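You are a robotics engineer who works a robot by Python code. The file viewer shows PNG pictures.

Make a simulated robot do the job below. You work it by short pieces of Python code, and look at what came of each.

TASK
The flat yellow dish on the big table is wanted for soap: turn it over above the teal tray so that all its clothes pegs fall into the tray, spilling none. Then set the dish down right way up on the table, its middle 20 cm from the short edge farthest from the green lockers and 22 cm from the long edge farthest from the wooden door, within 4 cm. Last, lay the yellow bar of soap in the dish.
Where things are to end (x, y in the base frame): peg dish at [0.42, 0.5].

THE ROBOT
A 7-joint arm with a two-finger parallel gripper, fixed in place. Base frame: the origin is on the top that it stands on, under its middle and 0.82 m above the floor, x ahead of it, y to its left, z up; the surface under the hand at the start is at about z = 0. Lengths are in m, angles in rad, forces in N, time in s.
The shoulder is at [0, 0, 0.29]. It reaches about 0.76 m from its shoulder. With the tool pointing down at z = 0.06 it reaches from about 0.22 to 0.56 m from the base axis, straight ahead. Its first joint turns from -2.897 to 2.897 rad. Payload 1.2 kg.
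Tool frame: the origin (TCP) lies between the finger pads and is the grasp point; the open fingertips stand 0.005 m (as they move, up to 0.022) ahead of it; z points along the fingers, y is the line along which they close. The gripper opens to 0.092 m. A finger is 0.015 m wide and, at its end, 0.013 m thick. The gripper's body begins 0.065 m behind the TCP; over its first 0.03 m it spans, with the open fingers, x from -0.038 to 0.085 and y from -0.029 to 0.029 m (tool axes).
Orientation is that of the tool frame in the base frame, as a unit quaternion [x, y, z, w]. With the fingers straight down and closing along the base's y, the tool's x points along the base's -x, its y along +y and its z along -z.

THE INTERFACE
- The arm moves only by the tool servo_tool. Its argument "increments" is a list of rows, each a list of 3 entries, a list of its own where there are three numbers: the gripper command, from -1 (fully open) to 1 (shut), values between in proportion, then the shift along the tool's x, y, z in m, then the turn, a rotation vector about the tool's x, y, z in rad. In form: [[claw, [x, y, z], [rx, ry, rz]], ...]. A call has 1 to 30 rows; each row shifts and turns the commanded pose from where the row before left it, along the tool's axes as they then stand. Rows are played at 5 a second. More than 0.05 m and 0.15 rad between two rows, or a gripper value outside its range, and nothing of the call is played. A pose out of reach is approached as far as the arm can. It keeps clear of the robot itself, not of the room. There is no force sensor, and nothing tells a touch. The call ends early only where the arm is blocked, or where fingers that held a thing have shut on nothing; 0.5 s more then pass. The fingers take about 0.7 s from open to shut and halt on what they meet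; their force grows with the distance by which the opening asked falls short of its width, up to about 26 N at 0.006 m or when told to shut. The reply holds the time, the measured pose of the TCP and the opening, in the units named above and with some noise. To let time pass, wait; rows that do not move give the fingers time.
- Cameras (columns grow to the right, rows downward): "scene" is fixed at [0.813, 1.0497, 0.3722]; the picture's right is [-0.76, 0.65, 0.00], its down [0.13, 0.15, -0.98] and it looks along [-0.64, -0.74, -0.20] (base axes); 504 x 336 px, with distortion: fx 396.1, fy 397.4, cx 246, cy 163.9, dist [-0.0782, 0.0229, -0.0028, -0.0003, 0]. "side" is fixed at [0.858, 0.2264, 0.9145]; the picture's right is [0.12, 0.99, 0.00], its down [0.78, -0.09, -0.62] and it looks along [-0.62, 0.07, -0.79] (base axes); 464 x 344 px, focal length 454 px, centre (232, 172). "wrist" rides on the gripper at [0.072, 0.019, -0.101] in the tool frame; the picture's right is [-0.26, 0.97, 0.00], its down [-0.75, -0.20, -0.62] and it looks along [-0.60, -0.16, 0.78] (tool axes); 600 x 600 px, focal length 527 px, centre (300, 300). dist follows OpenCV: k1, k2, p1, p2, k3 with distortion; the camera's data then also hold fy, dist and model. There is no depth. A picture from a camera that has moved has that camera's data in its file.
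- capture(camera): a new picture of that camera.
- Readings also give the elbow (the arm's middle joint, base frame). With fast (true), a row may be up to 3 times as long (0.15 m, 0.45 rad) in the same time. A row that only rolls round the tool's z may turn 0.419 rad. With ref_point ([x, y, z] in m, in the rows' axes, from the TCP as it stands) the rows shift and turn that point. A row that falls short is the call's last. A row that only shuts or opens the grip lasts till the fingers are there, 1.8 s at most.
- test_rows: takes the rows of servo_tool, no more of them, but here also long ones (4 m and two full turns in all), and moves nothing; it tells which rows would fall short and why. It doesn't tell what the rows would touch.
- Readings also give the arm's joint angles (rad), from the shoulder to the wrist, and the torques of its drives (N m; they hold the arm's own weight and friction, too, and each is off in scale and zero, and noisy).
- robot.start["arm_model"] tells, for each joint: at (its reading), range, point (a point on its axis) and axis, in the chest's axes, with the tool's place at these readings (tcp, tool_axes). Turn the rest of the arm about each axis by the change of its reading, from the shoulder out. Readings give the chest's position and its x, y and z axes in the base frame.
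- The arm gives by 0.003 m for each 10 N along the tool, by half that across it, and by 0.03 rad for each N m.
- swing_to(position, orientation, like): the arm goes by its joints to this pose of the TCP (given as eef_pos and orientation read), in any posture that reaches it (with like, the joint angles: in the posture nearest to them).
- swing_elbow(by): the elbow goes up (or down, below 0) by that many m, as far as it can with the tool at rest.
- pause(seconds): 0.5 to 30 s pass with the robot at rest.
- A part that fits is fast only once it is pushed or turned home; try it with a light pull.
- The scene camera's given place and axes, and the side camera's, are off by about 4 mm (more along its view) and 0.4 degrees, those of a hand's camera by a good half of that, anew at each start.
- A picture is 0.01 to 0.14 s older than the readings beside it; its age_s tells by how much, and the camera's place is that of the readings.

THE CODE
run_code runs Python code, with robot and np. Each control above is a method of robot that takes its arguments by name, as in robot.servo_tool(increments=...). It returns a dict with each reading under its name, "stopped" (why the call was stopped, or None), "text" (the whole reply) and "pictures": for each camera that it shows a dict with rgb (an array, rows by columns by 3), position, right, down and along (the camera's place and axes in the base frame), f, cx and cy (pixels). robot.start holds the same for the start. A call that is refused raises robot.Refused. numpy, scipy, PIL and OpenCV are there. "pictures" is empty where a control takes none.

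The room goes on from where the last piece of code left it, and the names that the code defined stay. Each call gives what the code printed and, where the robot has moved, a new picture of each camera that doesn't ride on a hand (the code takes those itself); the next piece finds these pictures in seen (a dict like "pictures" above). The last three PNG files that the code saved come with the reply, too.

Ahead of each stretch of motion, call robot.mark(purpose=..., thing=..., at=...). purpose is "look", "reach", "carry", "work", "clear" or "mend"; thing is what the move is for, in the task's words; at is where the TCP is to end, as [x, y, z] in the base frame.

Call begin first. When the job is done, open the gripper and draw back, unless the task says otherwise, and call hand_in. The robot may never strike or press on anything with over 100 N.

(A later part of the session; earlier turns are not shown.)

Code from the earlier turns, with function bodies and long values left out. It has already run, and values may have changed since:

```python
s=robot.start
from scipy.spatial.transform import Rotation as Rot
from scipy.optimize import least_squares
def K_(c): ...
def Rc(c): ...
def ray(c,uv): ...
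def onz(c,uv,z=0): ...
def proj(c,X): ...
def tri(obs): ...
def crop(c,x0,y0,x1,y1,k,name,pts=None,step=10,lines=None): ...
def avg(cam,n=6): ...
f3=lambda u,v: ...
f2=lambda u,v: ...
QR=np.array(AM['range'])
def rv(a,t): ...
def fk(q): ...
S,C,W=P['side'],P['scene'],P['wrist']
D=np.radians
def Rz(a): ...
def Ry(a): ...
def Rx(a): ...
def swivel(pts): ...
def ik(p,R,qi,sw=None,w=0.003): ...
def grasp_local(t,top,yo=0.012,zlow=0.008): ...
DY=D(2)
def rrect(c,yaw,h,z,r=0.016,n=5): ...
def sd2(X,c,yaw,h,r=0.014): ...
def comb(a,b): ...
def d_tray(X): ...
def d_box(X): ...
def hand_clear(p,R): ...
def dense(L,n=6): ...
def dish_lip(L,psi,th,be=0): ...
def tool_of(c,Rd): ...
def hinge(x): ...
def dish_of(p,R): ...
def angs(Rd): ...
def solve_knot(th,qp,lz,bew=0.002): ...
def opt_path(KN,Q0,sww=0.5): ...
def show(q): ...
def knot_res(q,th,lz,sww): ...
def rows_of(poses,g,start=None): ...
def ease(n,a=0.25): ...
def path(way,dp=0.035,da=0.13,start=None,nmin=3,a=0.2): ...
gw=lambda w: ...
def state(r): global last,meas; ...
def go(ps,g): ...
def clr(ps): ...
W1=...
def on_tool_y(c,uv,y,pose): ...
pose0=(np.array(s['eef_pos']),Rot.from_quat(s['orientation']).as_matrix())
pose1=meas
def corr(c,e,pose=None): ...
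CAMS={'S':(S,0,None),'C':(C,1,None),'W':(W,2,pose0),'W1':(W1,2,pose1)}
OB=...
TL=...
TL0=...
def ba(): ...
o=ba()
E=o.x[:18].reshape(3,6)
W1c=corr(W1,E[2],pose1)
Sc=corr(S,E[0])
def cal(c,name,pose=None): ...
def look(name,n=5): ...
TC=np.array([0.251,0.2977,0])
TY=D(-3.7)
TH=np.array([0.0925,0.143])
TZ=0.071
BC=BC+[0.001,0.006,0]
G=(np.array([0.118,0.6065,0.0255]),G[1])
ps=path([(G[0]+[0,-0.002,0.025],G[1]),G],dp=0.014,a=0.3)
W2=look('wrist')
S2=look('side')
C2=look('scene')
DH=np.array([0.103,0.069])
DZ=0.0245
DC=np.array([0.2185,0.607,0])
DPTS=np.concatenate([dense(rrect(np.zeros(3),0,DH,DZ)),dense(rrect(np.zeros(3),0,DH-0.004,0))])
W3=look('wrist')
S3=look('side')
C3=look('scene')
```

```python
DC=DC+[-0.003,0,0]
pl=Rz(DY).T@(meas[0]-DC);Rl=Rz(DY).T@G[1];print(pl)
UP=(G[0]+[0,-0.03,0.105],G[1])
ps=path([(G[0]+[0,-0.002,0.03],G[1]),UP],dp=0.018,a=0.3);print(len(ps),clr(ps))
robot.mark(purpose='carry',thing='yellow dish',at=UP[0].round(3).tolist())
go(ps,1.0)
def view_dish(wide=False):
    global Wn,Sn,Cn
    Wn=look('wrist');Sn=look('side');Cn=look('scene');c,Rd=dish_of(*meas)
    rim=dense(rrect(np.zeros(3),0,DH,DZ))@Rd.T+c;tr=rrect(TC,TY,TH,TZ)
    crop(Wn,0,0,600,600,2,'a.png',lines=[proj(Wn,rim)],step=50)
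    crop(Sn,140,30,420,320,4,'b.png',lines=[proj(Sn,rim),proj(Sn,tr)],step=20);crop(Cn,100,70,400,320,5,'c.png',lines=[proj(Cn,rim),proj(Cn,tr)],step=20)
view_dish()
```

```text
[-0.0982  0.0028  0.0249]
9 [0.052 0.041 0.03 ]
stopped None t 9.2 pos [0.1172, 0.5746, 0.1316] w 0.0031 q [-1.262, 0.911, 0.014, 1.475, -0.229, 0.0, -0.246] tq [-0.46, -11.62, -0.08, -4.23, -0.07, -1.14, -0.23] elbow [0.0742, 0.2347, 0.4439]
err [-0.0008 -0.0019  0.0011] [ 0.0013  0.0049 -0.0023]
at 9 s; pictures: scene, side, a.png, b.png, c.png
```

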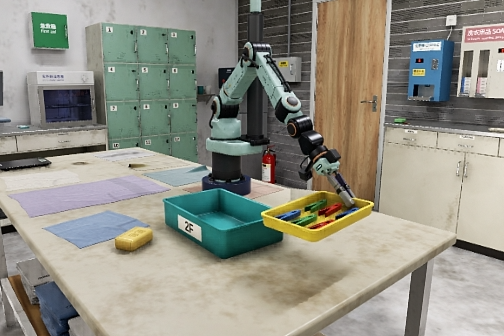

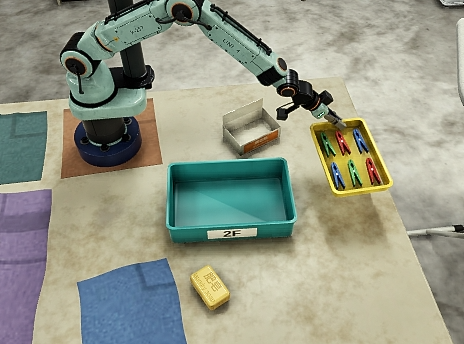

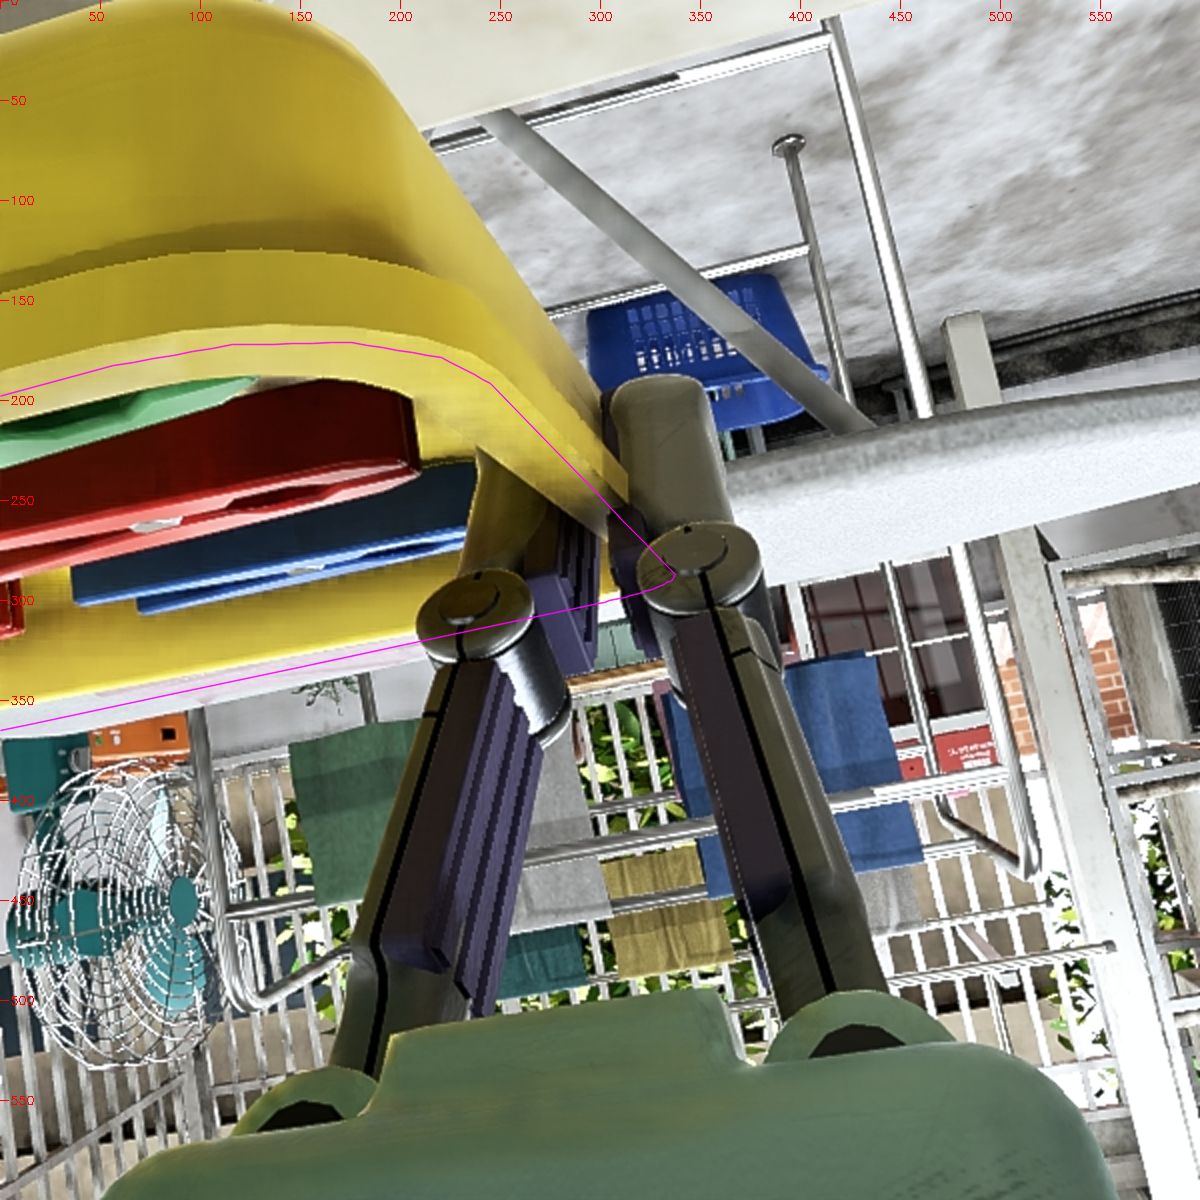

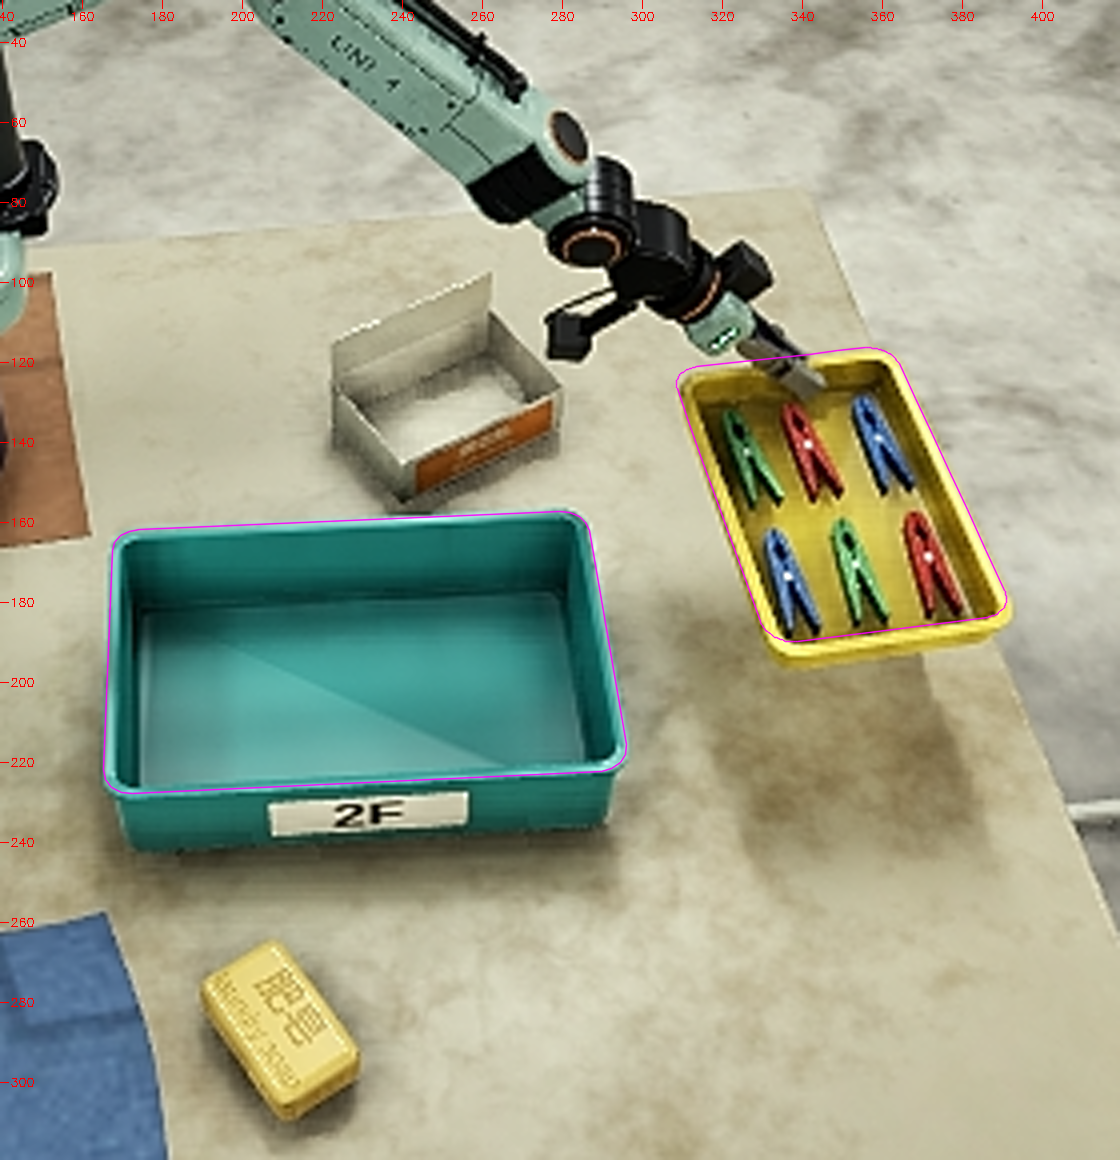

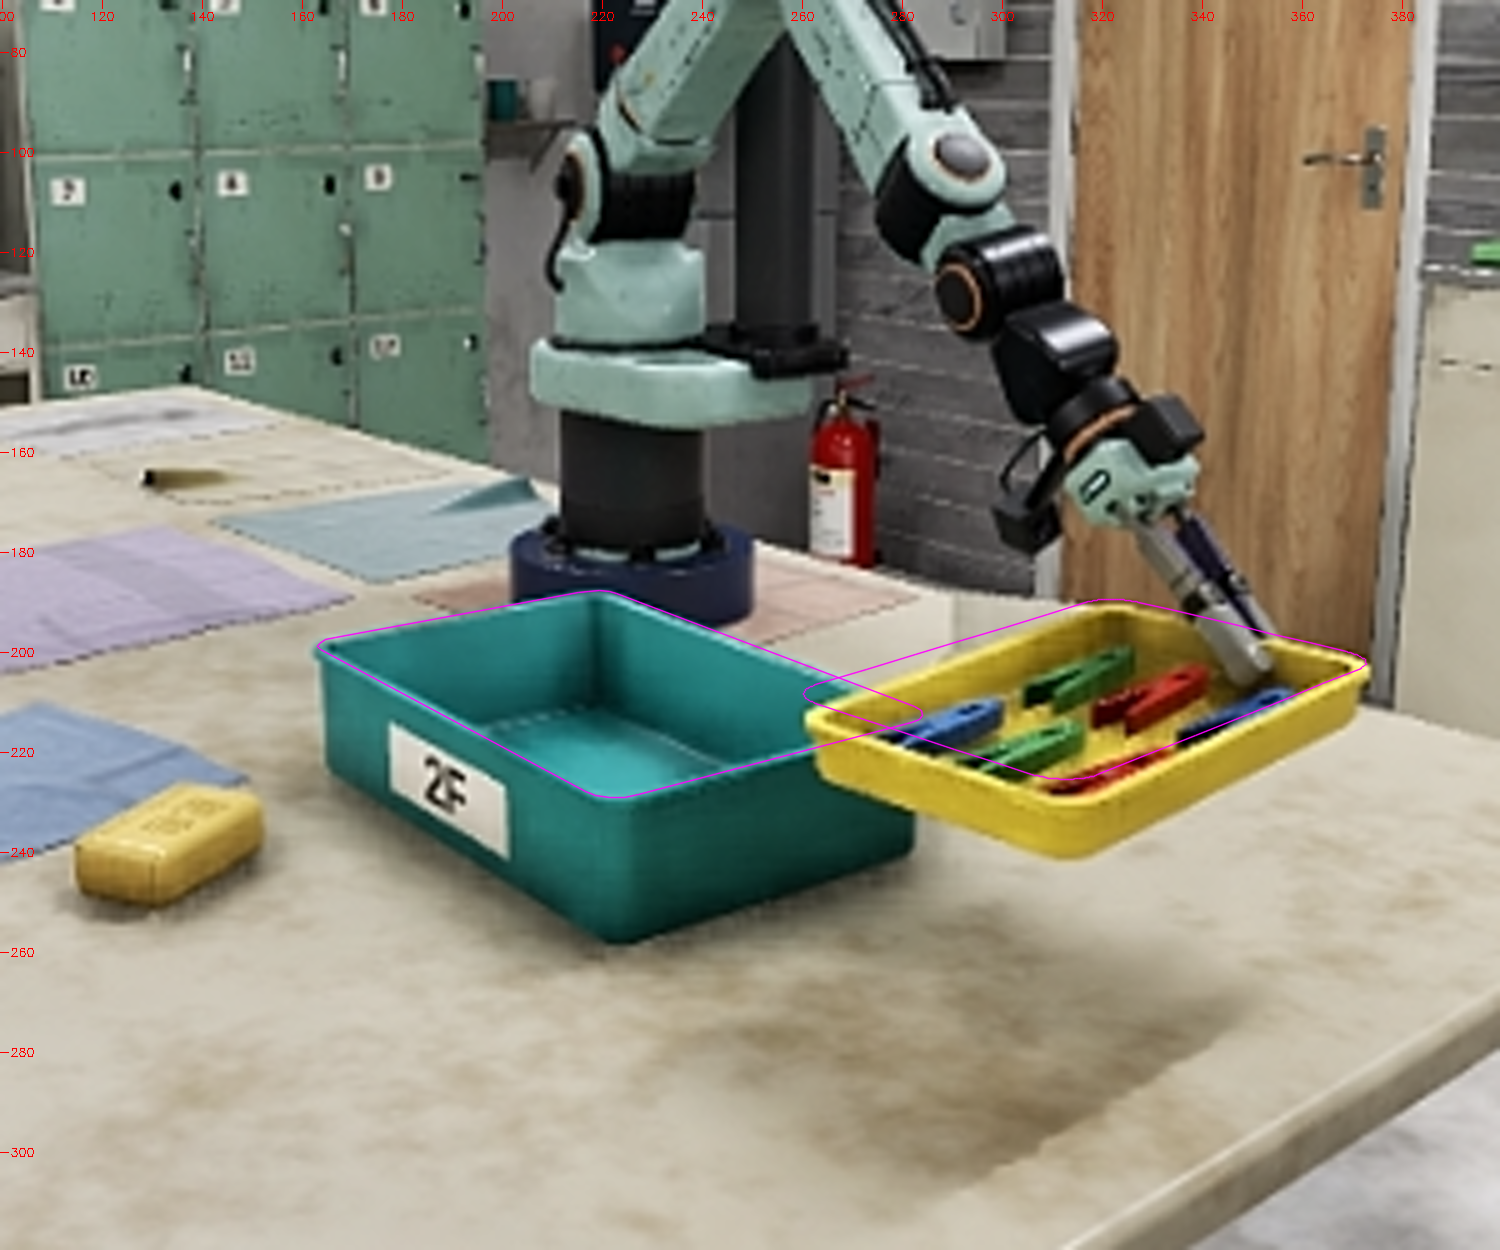

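```python
pl0,Rl0=pl.copy(),Rl.copy()
def set_sag(a):
    global pl,Rl
    piv=np.array([-0.098,0,0.017]);Rs=Ry(D(-a));pl=piv+Rs@(pl0-piv);Rl=Rs@Rl0
set_sag(2.5)
KP=[(0,-14,(0.285,0.385,0.138)),(14,-21,(0.268,0.335,0.125)),(30,-25,(0.26,0.325,0.109)),(45,-27,(0.256,0.325,0.095)),(60,-28,(0.253,0.326,0.081)),(75,-29,(0.248,0.328,0.069)),(90,-30,(0.242,0.331,0.063)),(105,-32,(0.235,0.335,0.064)),(118,-35,(0.231,0.34,0.075)),(130,-38,(0.229,0.344,0.098)),(142,-41,(0.228,0.347,0.135)),(154,-43,(0.228,0.349,0.18)),(165,-45,(0.228,0.35,0.225))]
POUR=[tool_of(*dish_lip(L,psi,th)) for th,psi,L in KP]
def ik2(p,R,qi):
    def f(q):
        P_,R_,pts,_=fk(q)
        return np.concatenate([P_-p,0.2*Rot.from_matrix(R_@R.T).as_rotvec(),0.0005*(q-qi),0.01*hinge(np.abs(q-QR.mean(1))-(np.diff(QR)[:,0]/2-0.08))])
    o=least_squares(f,qi,max_nfev=60);return o.x,np.linalg.norm(o.fun[:6])
def dclr(ps): return [round(float(d_tray(DPTS@dish_of(*x)[1].T+dish_of(*x)[0]).min()),3) for x in ps]
q=np.array(last['joint angles'])
for x in POUR:
    q,e=ik2(*x,q);print(round(e,4),fk(q)[2][3].round(2),end=' ');show(q)
print(robot.test_rows(increments=rows_of(POUR,1))['text'])
```

```text
0.0 [0.03 0.18 0.52] [-14.  -0.   0.] tilt 0 lip [0.285 0.385 0.138] [-1.41  0.57  0.02  2.2   0.12 -0.41  0.08] sw 0 wr [0.05 0.3  0.28] 0.062 0.042
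0.0 [0.03 0.14 0.55] [-21.   0.  14.] tilt 14 lip [0.268 0.335 0.125] [-1.32  0.4   0.01  2.33 -0.05 -0.39  0.21] sw 1 wr [0.06 0.27 0.31] 0.102 0.043
0.0 [0.05 0.11 0.56] [-25.  -0.  30.] tilt 30 lip [0.26  0.325 0.109] [-1.14  0.32 -0.04  2.35 -0.39 -0.34  0.2 ] sw 1 wr [0.1  0.25 0.33] 0.144 0.043
0.0 [0.08 0.1  0.55] [-27.  -0.  45.] tilt 45 lip [0.256 0.325 0.095] [-0.93  0.34 -0.09  2.32 -0.75 -0.27  0.16] sw 2 wr [0.15 0.23 0.34] 0.17 0.037
0.0 [0.12 0.1  0.54] [-28.  -0.  60.] tilt 60 lip [0.253 0.326 0.081] [-0.7   0.45 -0.12  2.26 -1.1  -0.17  0.14] sw 4 wr [0.2  0.2  0.33] 0.179 0.031
0.0 [0.17 0.09 0.51] [-29.  -0.  75.] tilt 75 lip [0.248 0.328 0.069] [-0.51  0.62 -0.11  2.17 -1.37 -0.09  0.17] sw 5 wr [0.25 0.17 0.31] 0.18 0.026
0.0 [0.23 0.04 0.47] [-30.  -0.  90.] tilt 90 lip [0.242 0.331 0.063] [-0.13  0.81  0.21  2.05 -1.39  0.03  0.25] sw 19 wr [0.29 0.14 0.27] 0.15 0.022
0.0 [ 0.26 -0.01  0.41] [-32.  -0. 105.] tilt 105 lip [0.235 0.335 0.064] [ 0.1   1.05  0.42  1.94 -1.39  0.13  0.36] sw 33 wr [0.32 0.12 0.23] 0.11 0.018
0.0 [ 0.28 -0.05  0.36] [-35.  -0. 118.] tilt 118 lip [0.231 0.34  0.075] [ 0.23  1.24  0.54  1.87 -1.39  0.17  0.46] sw 44 wr [0.33 0.1  0.19] 0.081 0.025
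0.0 [ 0.28 -0.08  0.32] [-38.  -0. 130.] tilt 130 lip [0.229 0.344 0.098] [ 0.34  1.39  0.64  1.84 -1.39  0.18  0.55] sw 53 wr [0.33 0.09 0.17] 0.065 0.037
0.0 [ 0.27 -0.1   0.29] [-41.  -0. 142.] tilt 142 lip [0.228 0.347 0.135] [ 0.43  1.5   0.73  1.86 -1.39  0.16  0.61] sw 62 wr [0.33 0.08 0.15] 0.057 0.068
0.0 [ 0.27 -0.12  0.26] [-43.  -0. 154.] tilt 154 lip [0.228 0.349 0.18 ] [ 0.49  1.6   0.81  1.9  -1.39  0.11  0.68] sw 70 wr [0.32 0.08 0.15] 0.052 0.111
0.0 [ 0.26 -0.13  0.23] [-45.   0. 165.] tilt 165 lip [0.228 0.35  0.225] [ 0.53  1.7   0.89  1.97 -1.39  0.05  0.69] sw 78 wr [0.3  0.09 0.14] 0.048 0.155
every row is in reach
at 9 s; pictures: scene, side
```

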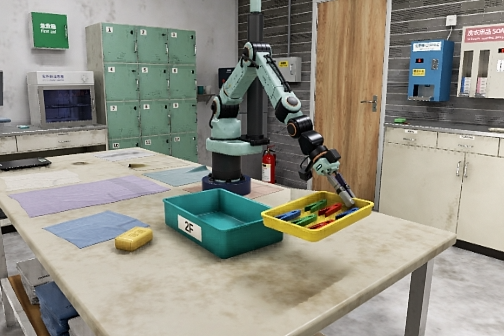

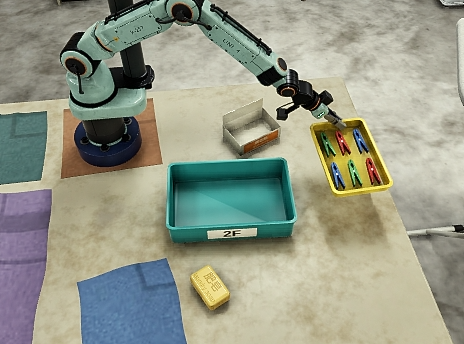

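```python
OVER=tool_of(*dish_lip((0.272,0.338,0.133),-19,6))
ps=path([OVER],dp=0.03,da=0.1,a=0.3);print(len(ps),clr(ps),dclr(ps))
ps2=path(POUR[1:5],dp=0.016,da=0.06,start=OVER);print(len(ps2),clr(ps2),dclr(ps2))
assert min(dclr(ps+ps2))>0.02 and clr(ps).min()>0.03
robot.mark(purpose='carry',thing='yellow dish',at=OVER[0].round(3).tolist())
r=go(ps,1.0)
if not r['stopped'] and r['gripper_width']>0.002:
    robot.mark(purpose='work',thing='yellow dish, turned over above the teal tray',at=POUR[-1][0].round(3).tolist())
    go(ps2,1.0)
view_dish()
```

```text
9 [0.086 0.075 0.133] [0.068, 0.054, 0.033, 0.031, 0.033, 0.035, 0.037, 0.042, 0.045]
20 [0.123 0.082 0.159] [0.045, 0.045, 0.044, 0.043, 0.043, 0.043, 0.043, 0.043, 0.043, 0.043, 0.042, 0.041, 0.039, 0.037, 0.035, 0.033, 0.032, 0.032, 0.031, 0.031]
stopped None t 11.5 pos [0.0813, 0.4049, 0.1555] w 0.0031 q [-1.319, 0.463, 0.129, 2.337, 0.148, -0.44, 0.201] tq [-0.18, -7.85, 0.13, -2.76, 0.43, -1.08, -0.15] elbow [0.035, 0.1532, 0.5332]
err [-0.0022 -0.001   0.0011] [ 0.0023 -0.      0.0062]
stopped None t 16.0 pos [0.1645, 0.3749, 0.2562] w 0.0031 q [-0.614, 0.442, -0.009, 2.274, -1.049, -0.171, 0.124] tq [0.35, -6.69, 0.7, -3.05, -1.39, -0.62, -0.08] elbow [0.1214, 0.0896, 0.5403]
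err [-0.0012 -0.0007  0.0005] [ 0.0006 -0.0062 -0.0027]
at 16 s; pictures: scene, side, a.png, b.png, c.png
```

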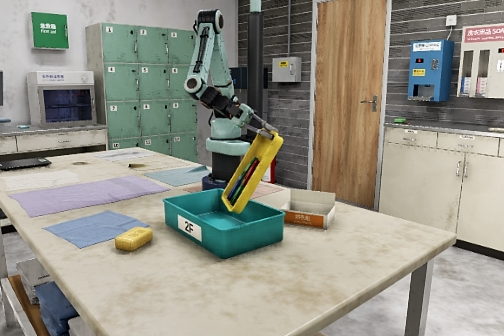

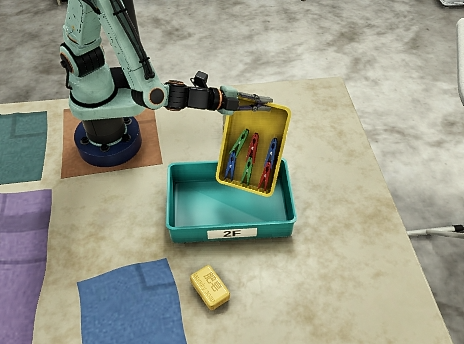

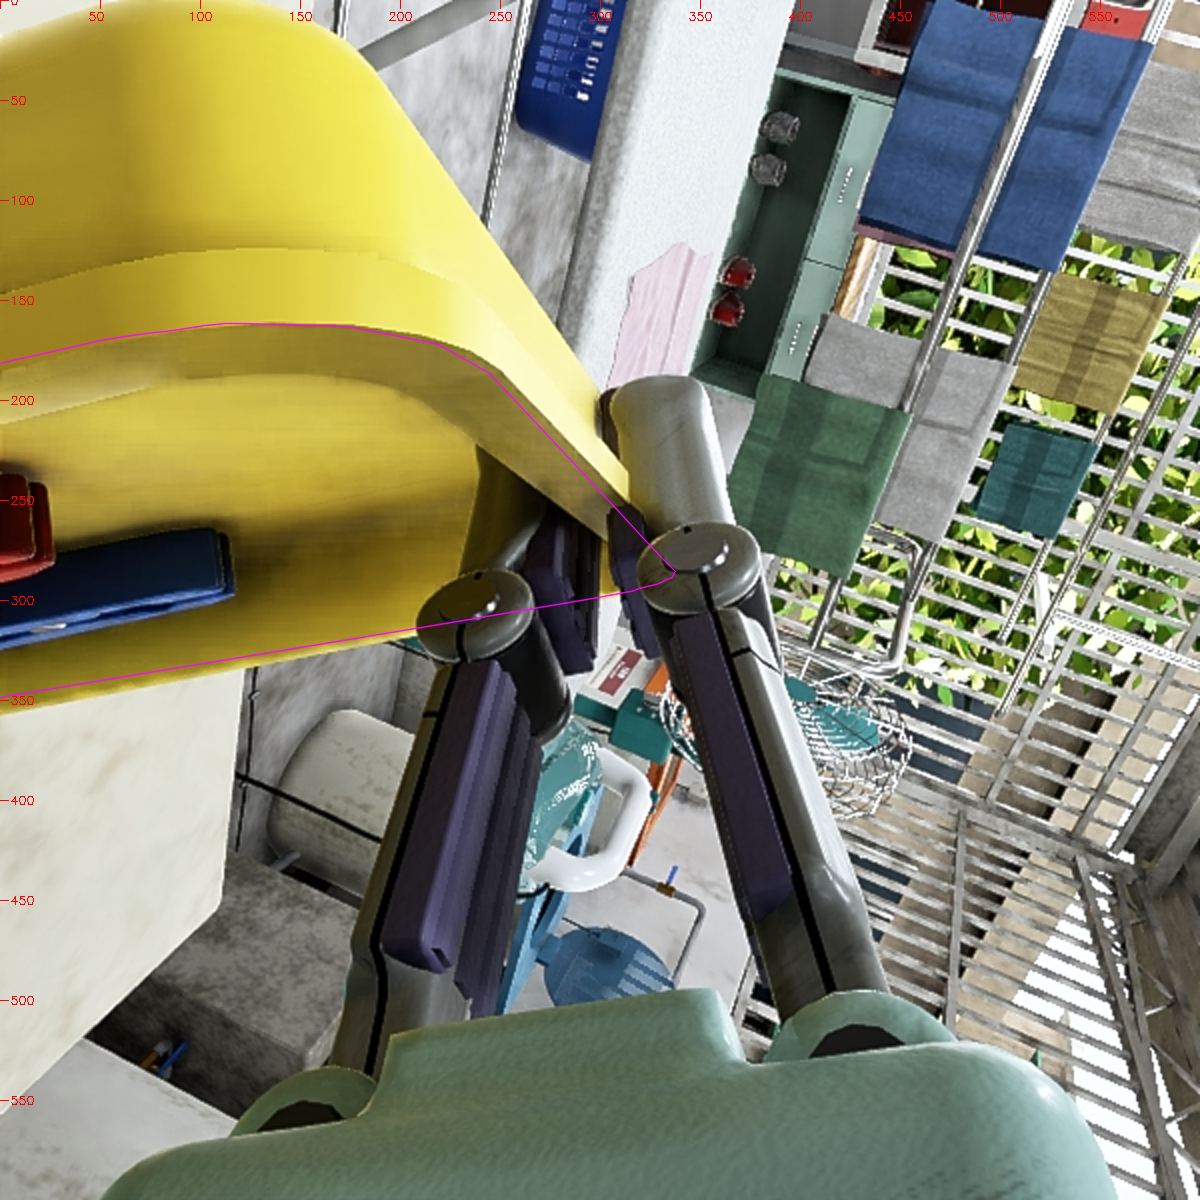

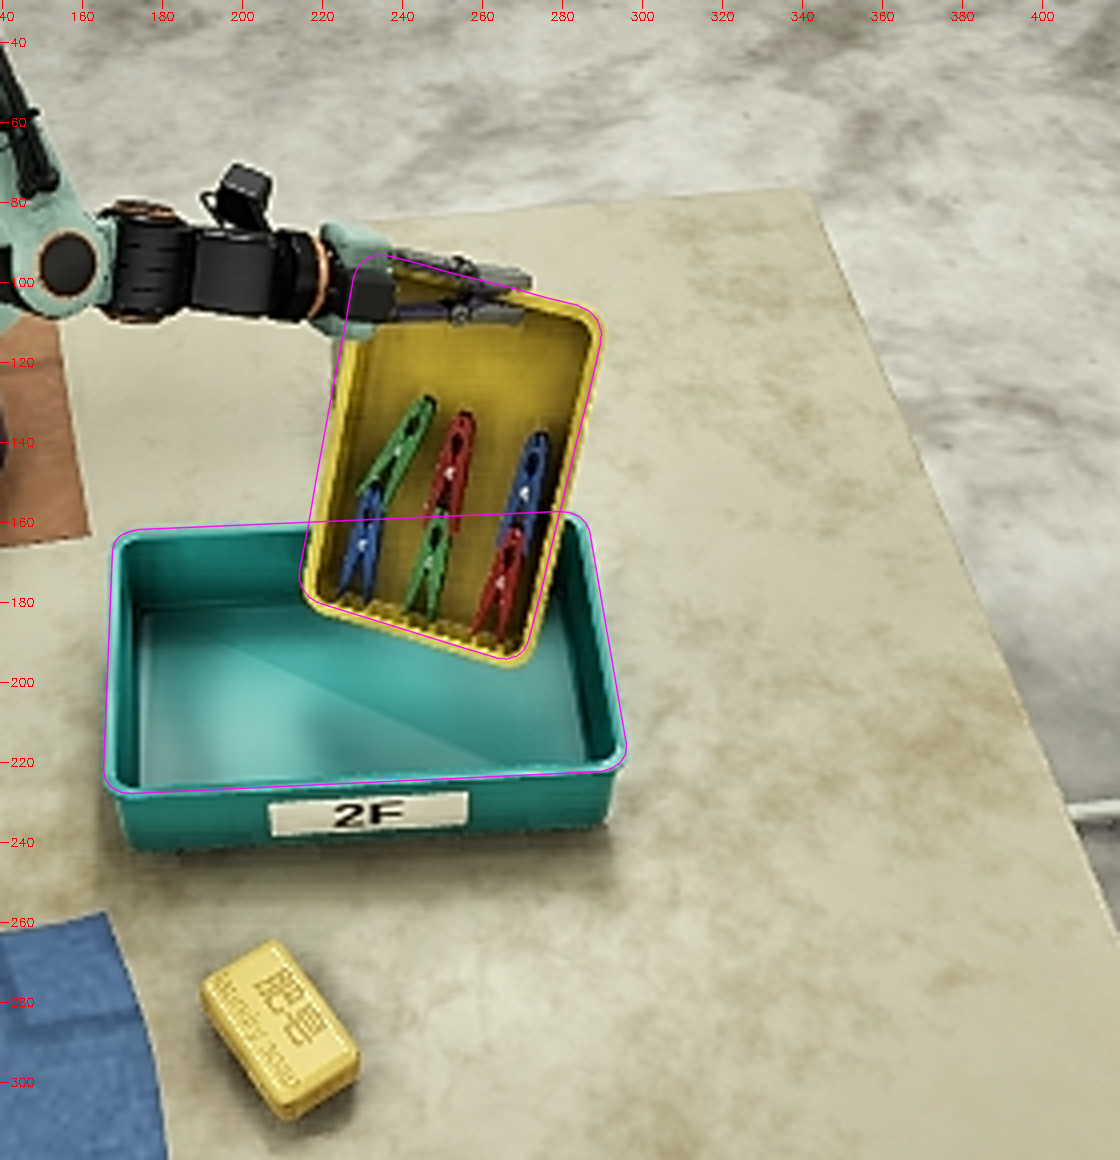

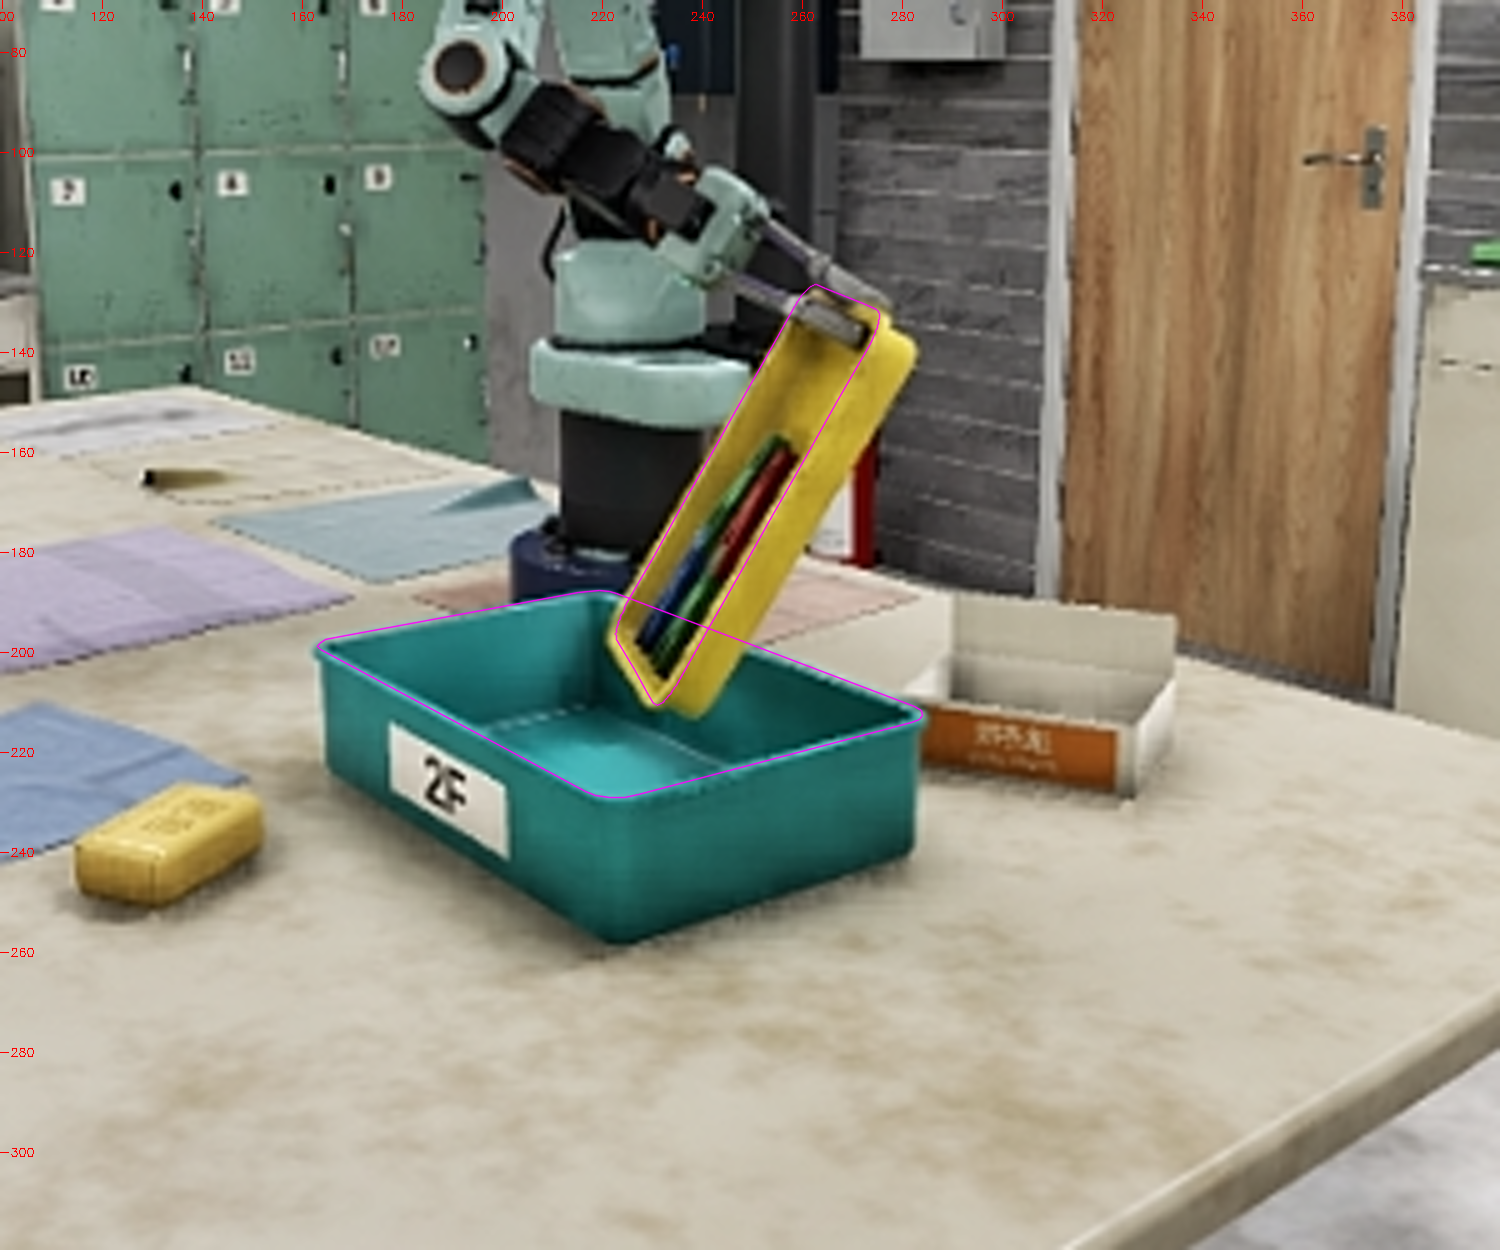

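```python
set_sag(0.7)
KP2=[(75,-24,(0.236,0.33,0.052)),(88,-20,(0.221,0.334,0.033)),(98,-20,(0.217,0.336,0.03)),(108,-22,(0.216,0.339,0.04)),(119,-27,(0.217,0.342,0.065)),(130,-33,(0.22,0.345,0.096)),(142,-39,(0.224,0.347,0.135)),(154,-43,(0.228,0.349,0.18)),(163,-45,(0.228,0.35,0.217))]
POUR2=[tool_of(*dish_lip(L,psi,th)) for th,psi,L in KP2]
q=np.array(last['joint angles'])
for x in POUR2:
    q,e=ik2(*x,q);print(round(e,4),fk(q)[2][3].round(2),end=' ');show(q)
ps=path(POUR2[:6],dp=0.016,da=0.056,a=0.12);print(len(ps),clr(ps),dclr(ps))
print(robot.test_rows(increments=rows_of(POUR2,1))['text'])
print(robot.test_rows(increments=rows_of(ps,1))['text'])
```

```text
0.0 [0.19 0.08 0.49] [-24.  -0.  75.] tilt 75 lip [0.236 0.33  0.052] [-0.41  0.7   0.01  2.15 -1.36 -0.01  0.1 ] sw 10 wr [0.26 0.17 0.28] 0.16 0.016
0.0 [0.25 0.05 0.44] [-20.  -0.  88.] tilt 88 lip [0.221 0.334 0.033] [-0.17  0.93  0.23  1.97 -1.39  0.18  0.21] sw 22 wr [0.3  0.16 0.24] 0.12 0.008
0.0 [0.27 0.02 0.4 ] [-20.  -0.  98.] tilt 98 lip [0.217 0.336 0.03 ] [-0.02  1.1   0.38  1.84 -1.39  0.28  0.34] sw 32 wr [0.33 0.15 0.21] 0.091 0.007
0.0 [ 0.28 -0.01  0.36] [-22.  -0. 108.] tilt 108 lip [0.216 0.339 0.04 ] [ 0.09  1.24  0.5   1.74 -1.39  0.33  0.49] sw 41 wr [0.35 0.14 0.19] 0.071 0.006
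0.0 [ 0.29 -0.04  0.33] [-27.  -0. 119.] tilt 119 lip [0.217 0.342 0.065] [ 0.2   1.34  0.59  1.72 -1.39  0.31  0.59] sw 49 wr [0.35 0.12 0.18] 0.061 0.012
0.0 [ 0.28 -0.07  0.31] [-33.  -0. 130.] tilt 130 lip [0.22  0.345 0.096] [ 0.31  1.43  0.67  1.76 -1.39  0.25  0.64] sw 56 wr [0.34 0.1  0.16] 0.055 0.033
0.0 [ 0.27 -0.1   0.28] [-39.  -0. 142.] tilt 142 lip [0.224 0.347 0.135] [ 0.42  1.52  0.75  1.84 -1.39  0.17  0.66] sw 63 wr [0.33 0.09 0.15] 0.052 0.067
0.0 [ 0.26 -0.12  0.25] [-43.  -0. 154.] tilt 154 lip [0.228 0.349 0.18 ] [ 0.49  1.62  0.82  1.91 -1.39  0.11  0.68] sw 72 wr [0.31 0.08 0.14] 0.049 0.111
0.0 [ 0.26 -0.12  0.23] [-45.   0. 163.] tilt 163 lip [0.228 0.35  0.217] [ 0.53  1.7   0.88  1.97 -1.39  0.05  0.68] sw 79 wr [0.3  0.09 0.14] 0.046 0.147
27 [0.055 0.214 0.112] [0.036, 0.033, 0.03, 0.025, 0.022, 0.019, 0.016, 0.013, 0.011, 0.01, 0.008, 0.007, 0.007, 0.007, 0.007, 0.007, 0.006, 0.006, 0.006, 0.006, 0.009, 0.016, 0.023, 0.025, 0.029, 0.032, 0.033]
every row is in reach
every row is in reach
at 16 s; pictures: scene, side
```

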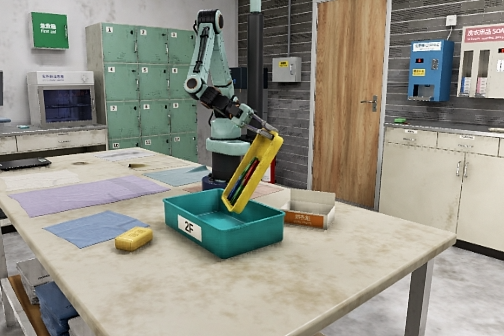

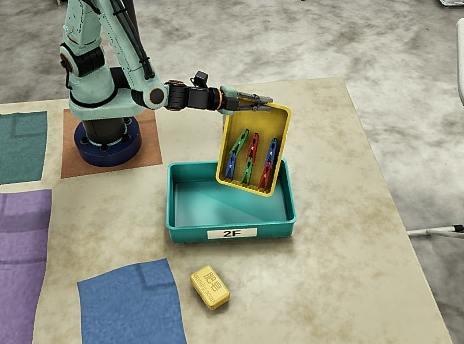

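```python
KP2=[(th,psi,(L[0]+(0.004 if th<135 else 0.002),L[1],L[2])) for th,psi,L in KP2]
POUR2=[tool_of(*dish_lip(L,psi,th)) for th,psi,L in KP2]
ps=path(POUR2[:6],dp=0.016,da=0.052,a=0.12);print(len(ps),clr(ps),min(dclr(ps)))
assert len(ps)<=30 and robot.test_rows(increments=rows_of(ps,1))['text'].startswith('every')
robot.mark(purpose='work',thing='yellow dish, turned over above the teal tray',at=POUR2[-1][0].round(3).tolist())
go(ps,1.0)
view_dish()
```

```text
29 [0.056 0.214 0.112] 0.01
stopped None t 22.2 pos [0.3349, 0.2756, 0.2511] w 0.0031 q [0.408, 1.52, 0.834, 1.77, -1.199, 0.344, 0.607] tq [0.38, -8.0, 4.66, 0.5, -1.51, -0.3, 0.12] elbow [0.2758, -0.0947, 0.2885]
err [ 0.0006 -0.0011  0.0012] [-0.0003  0.0001  0.0012]
at 22 s; pictures: scene, side, a.png, b.png, c.png
```

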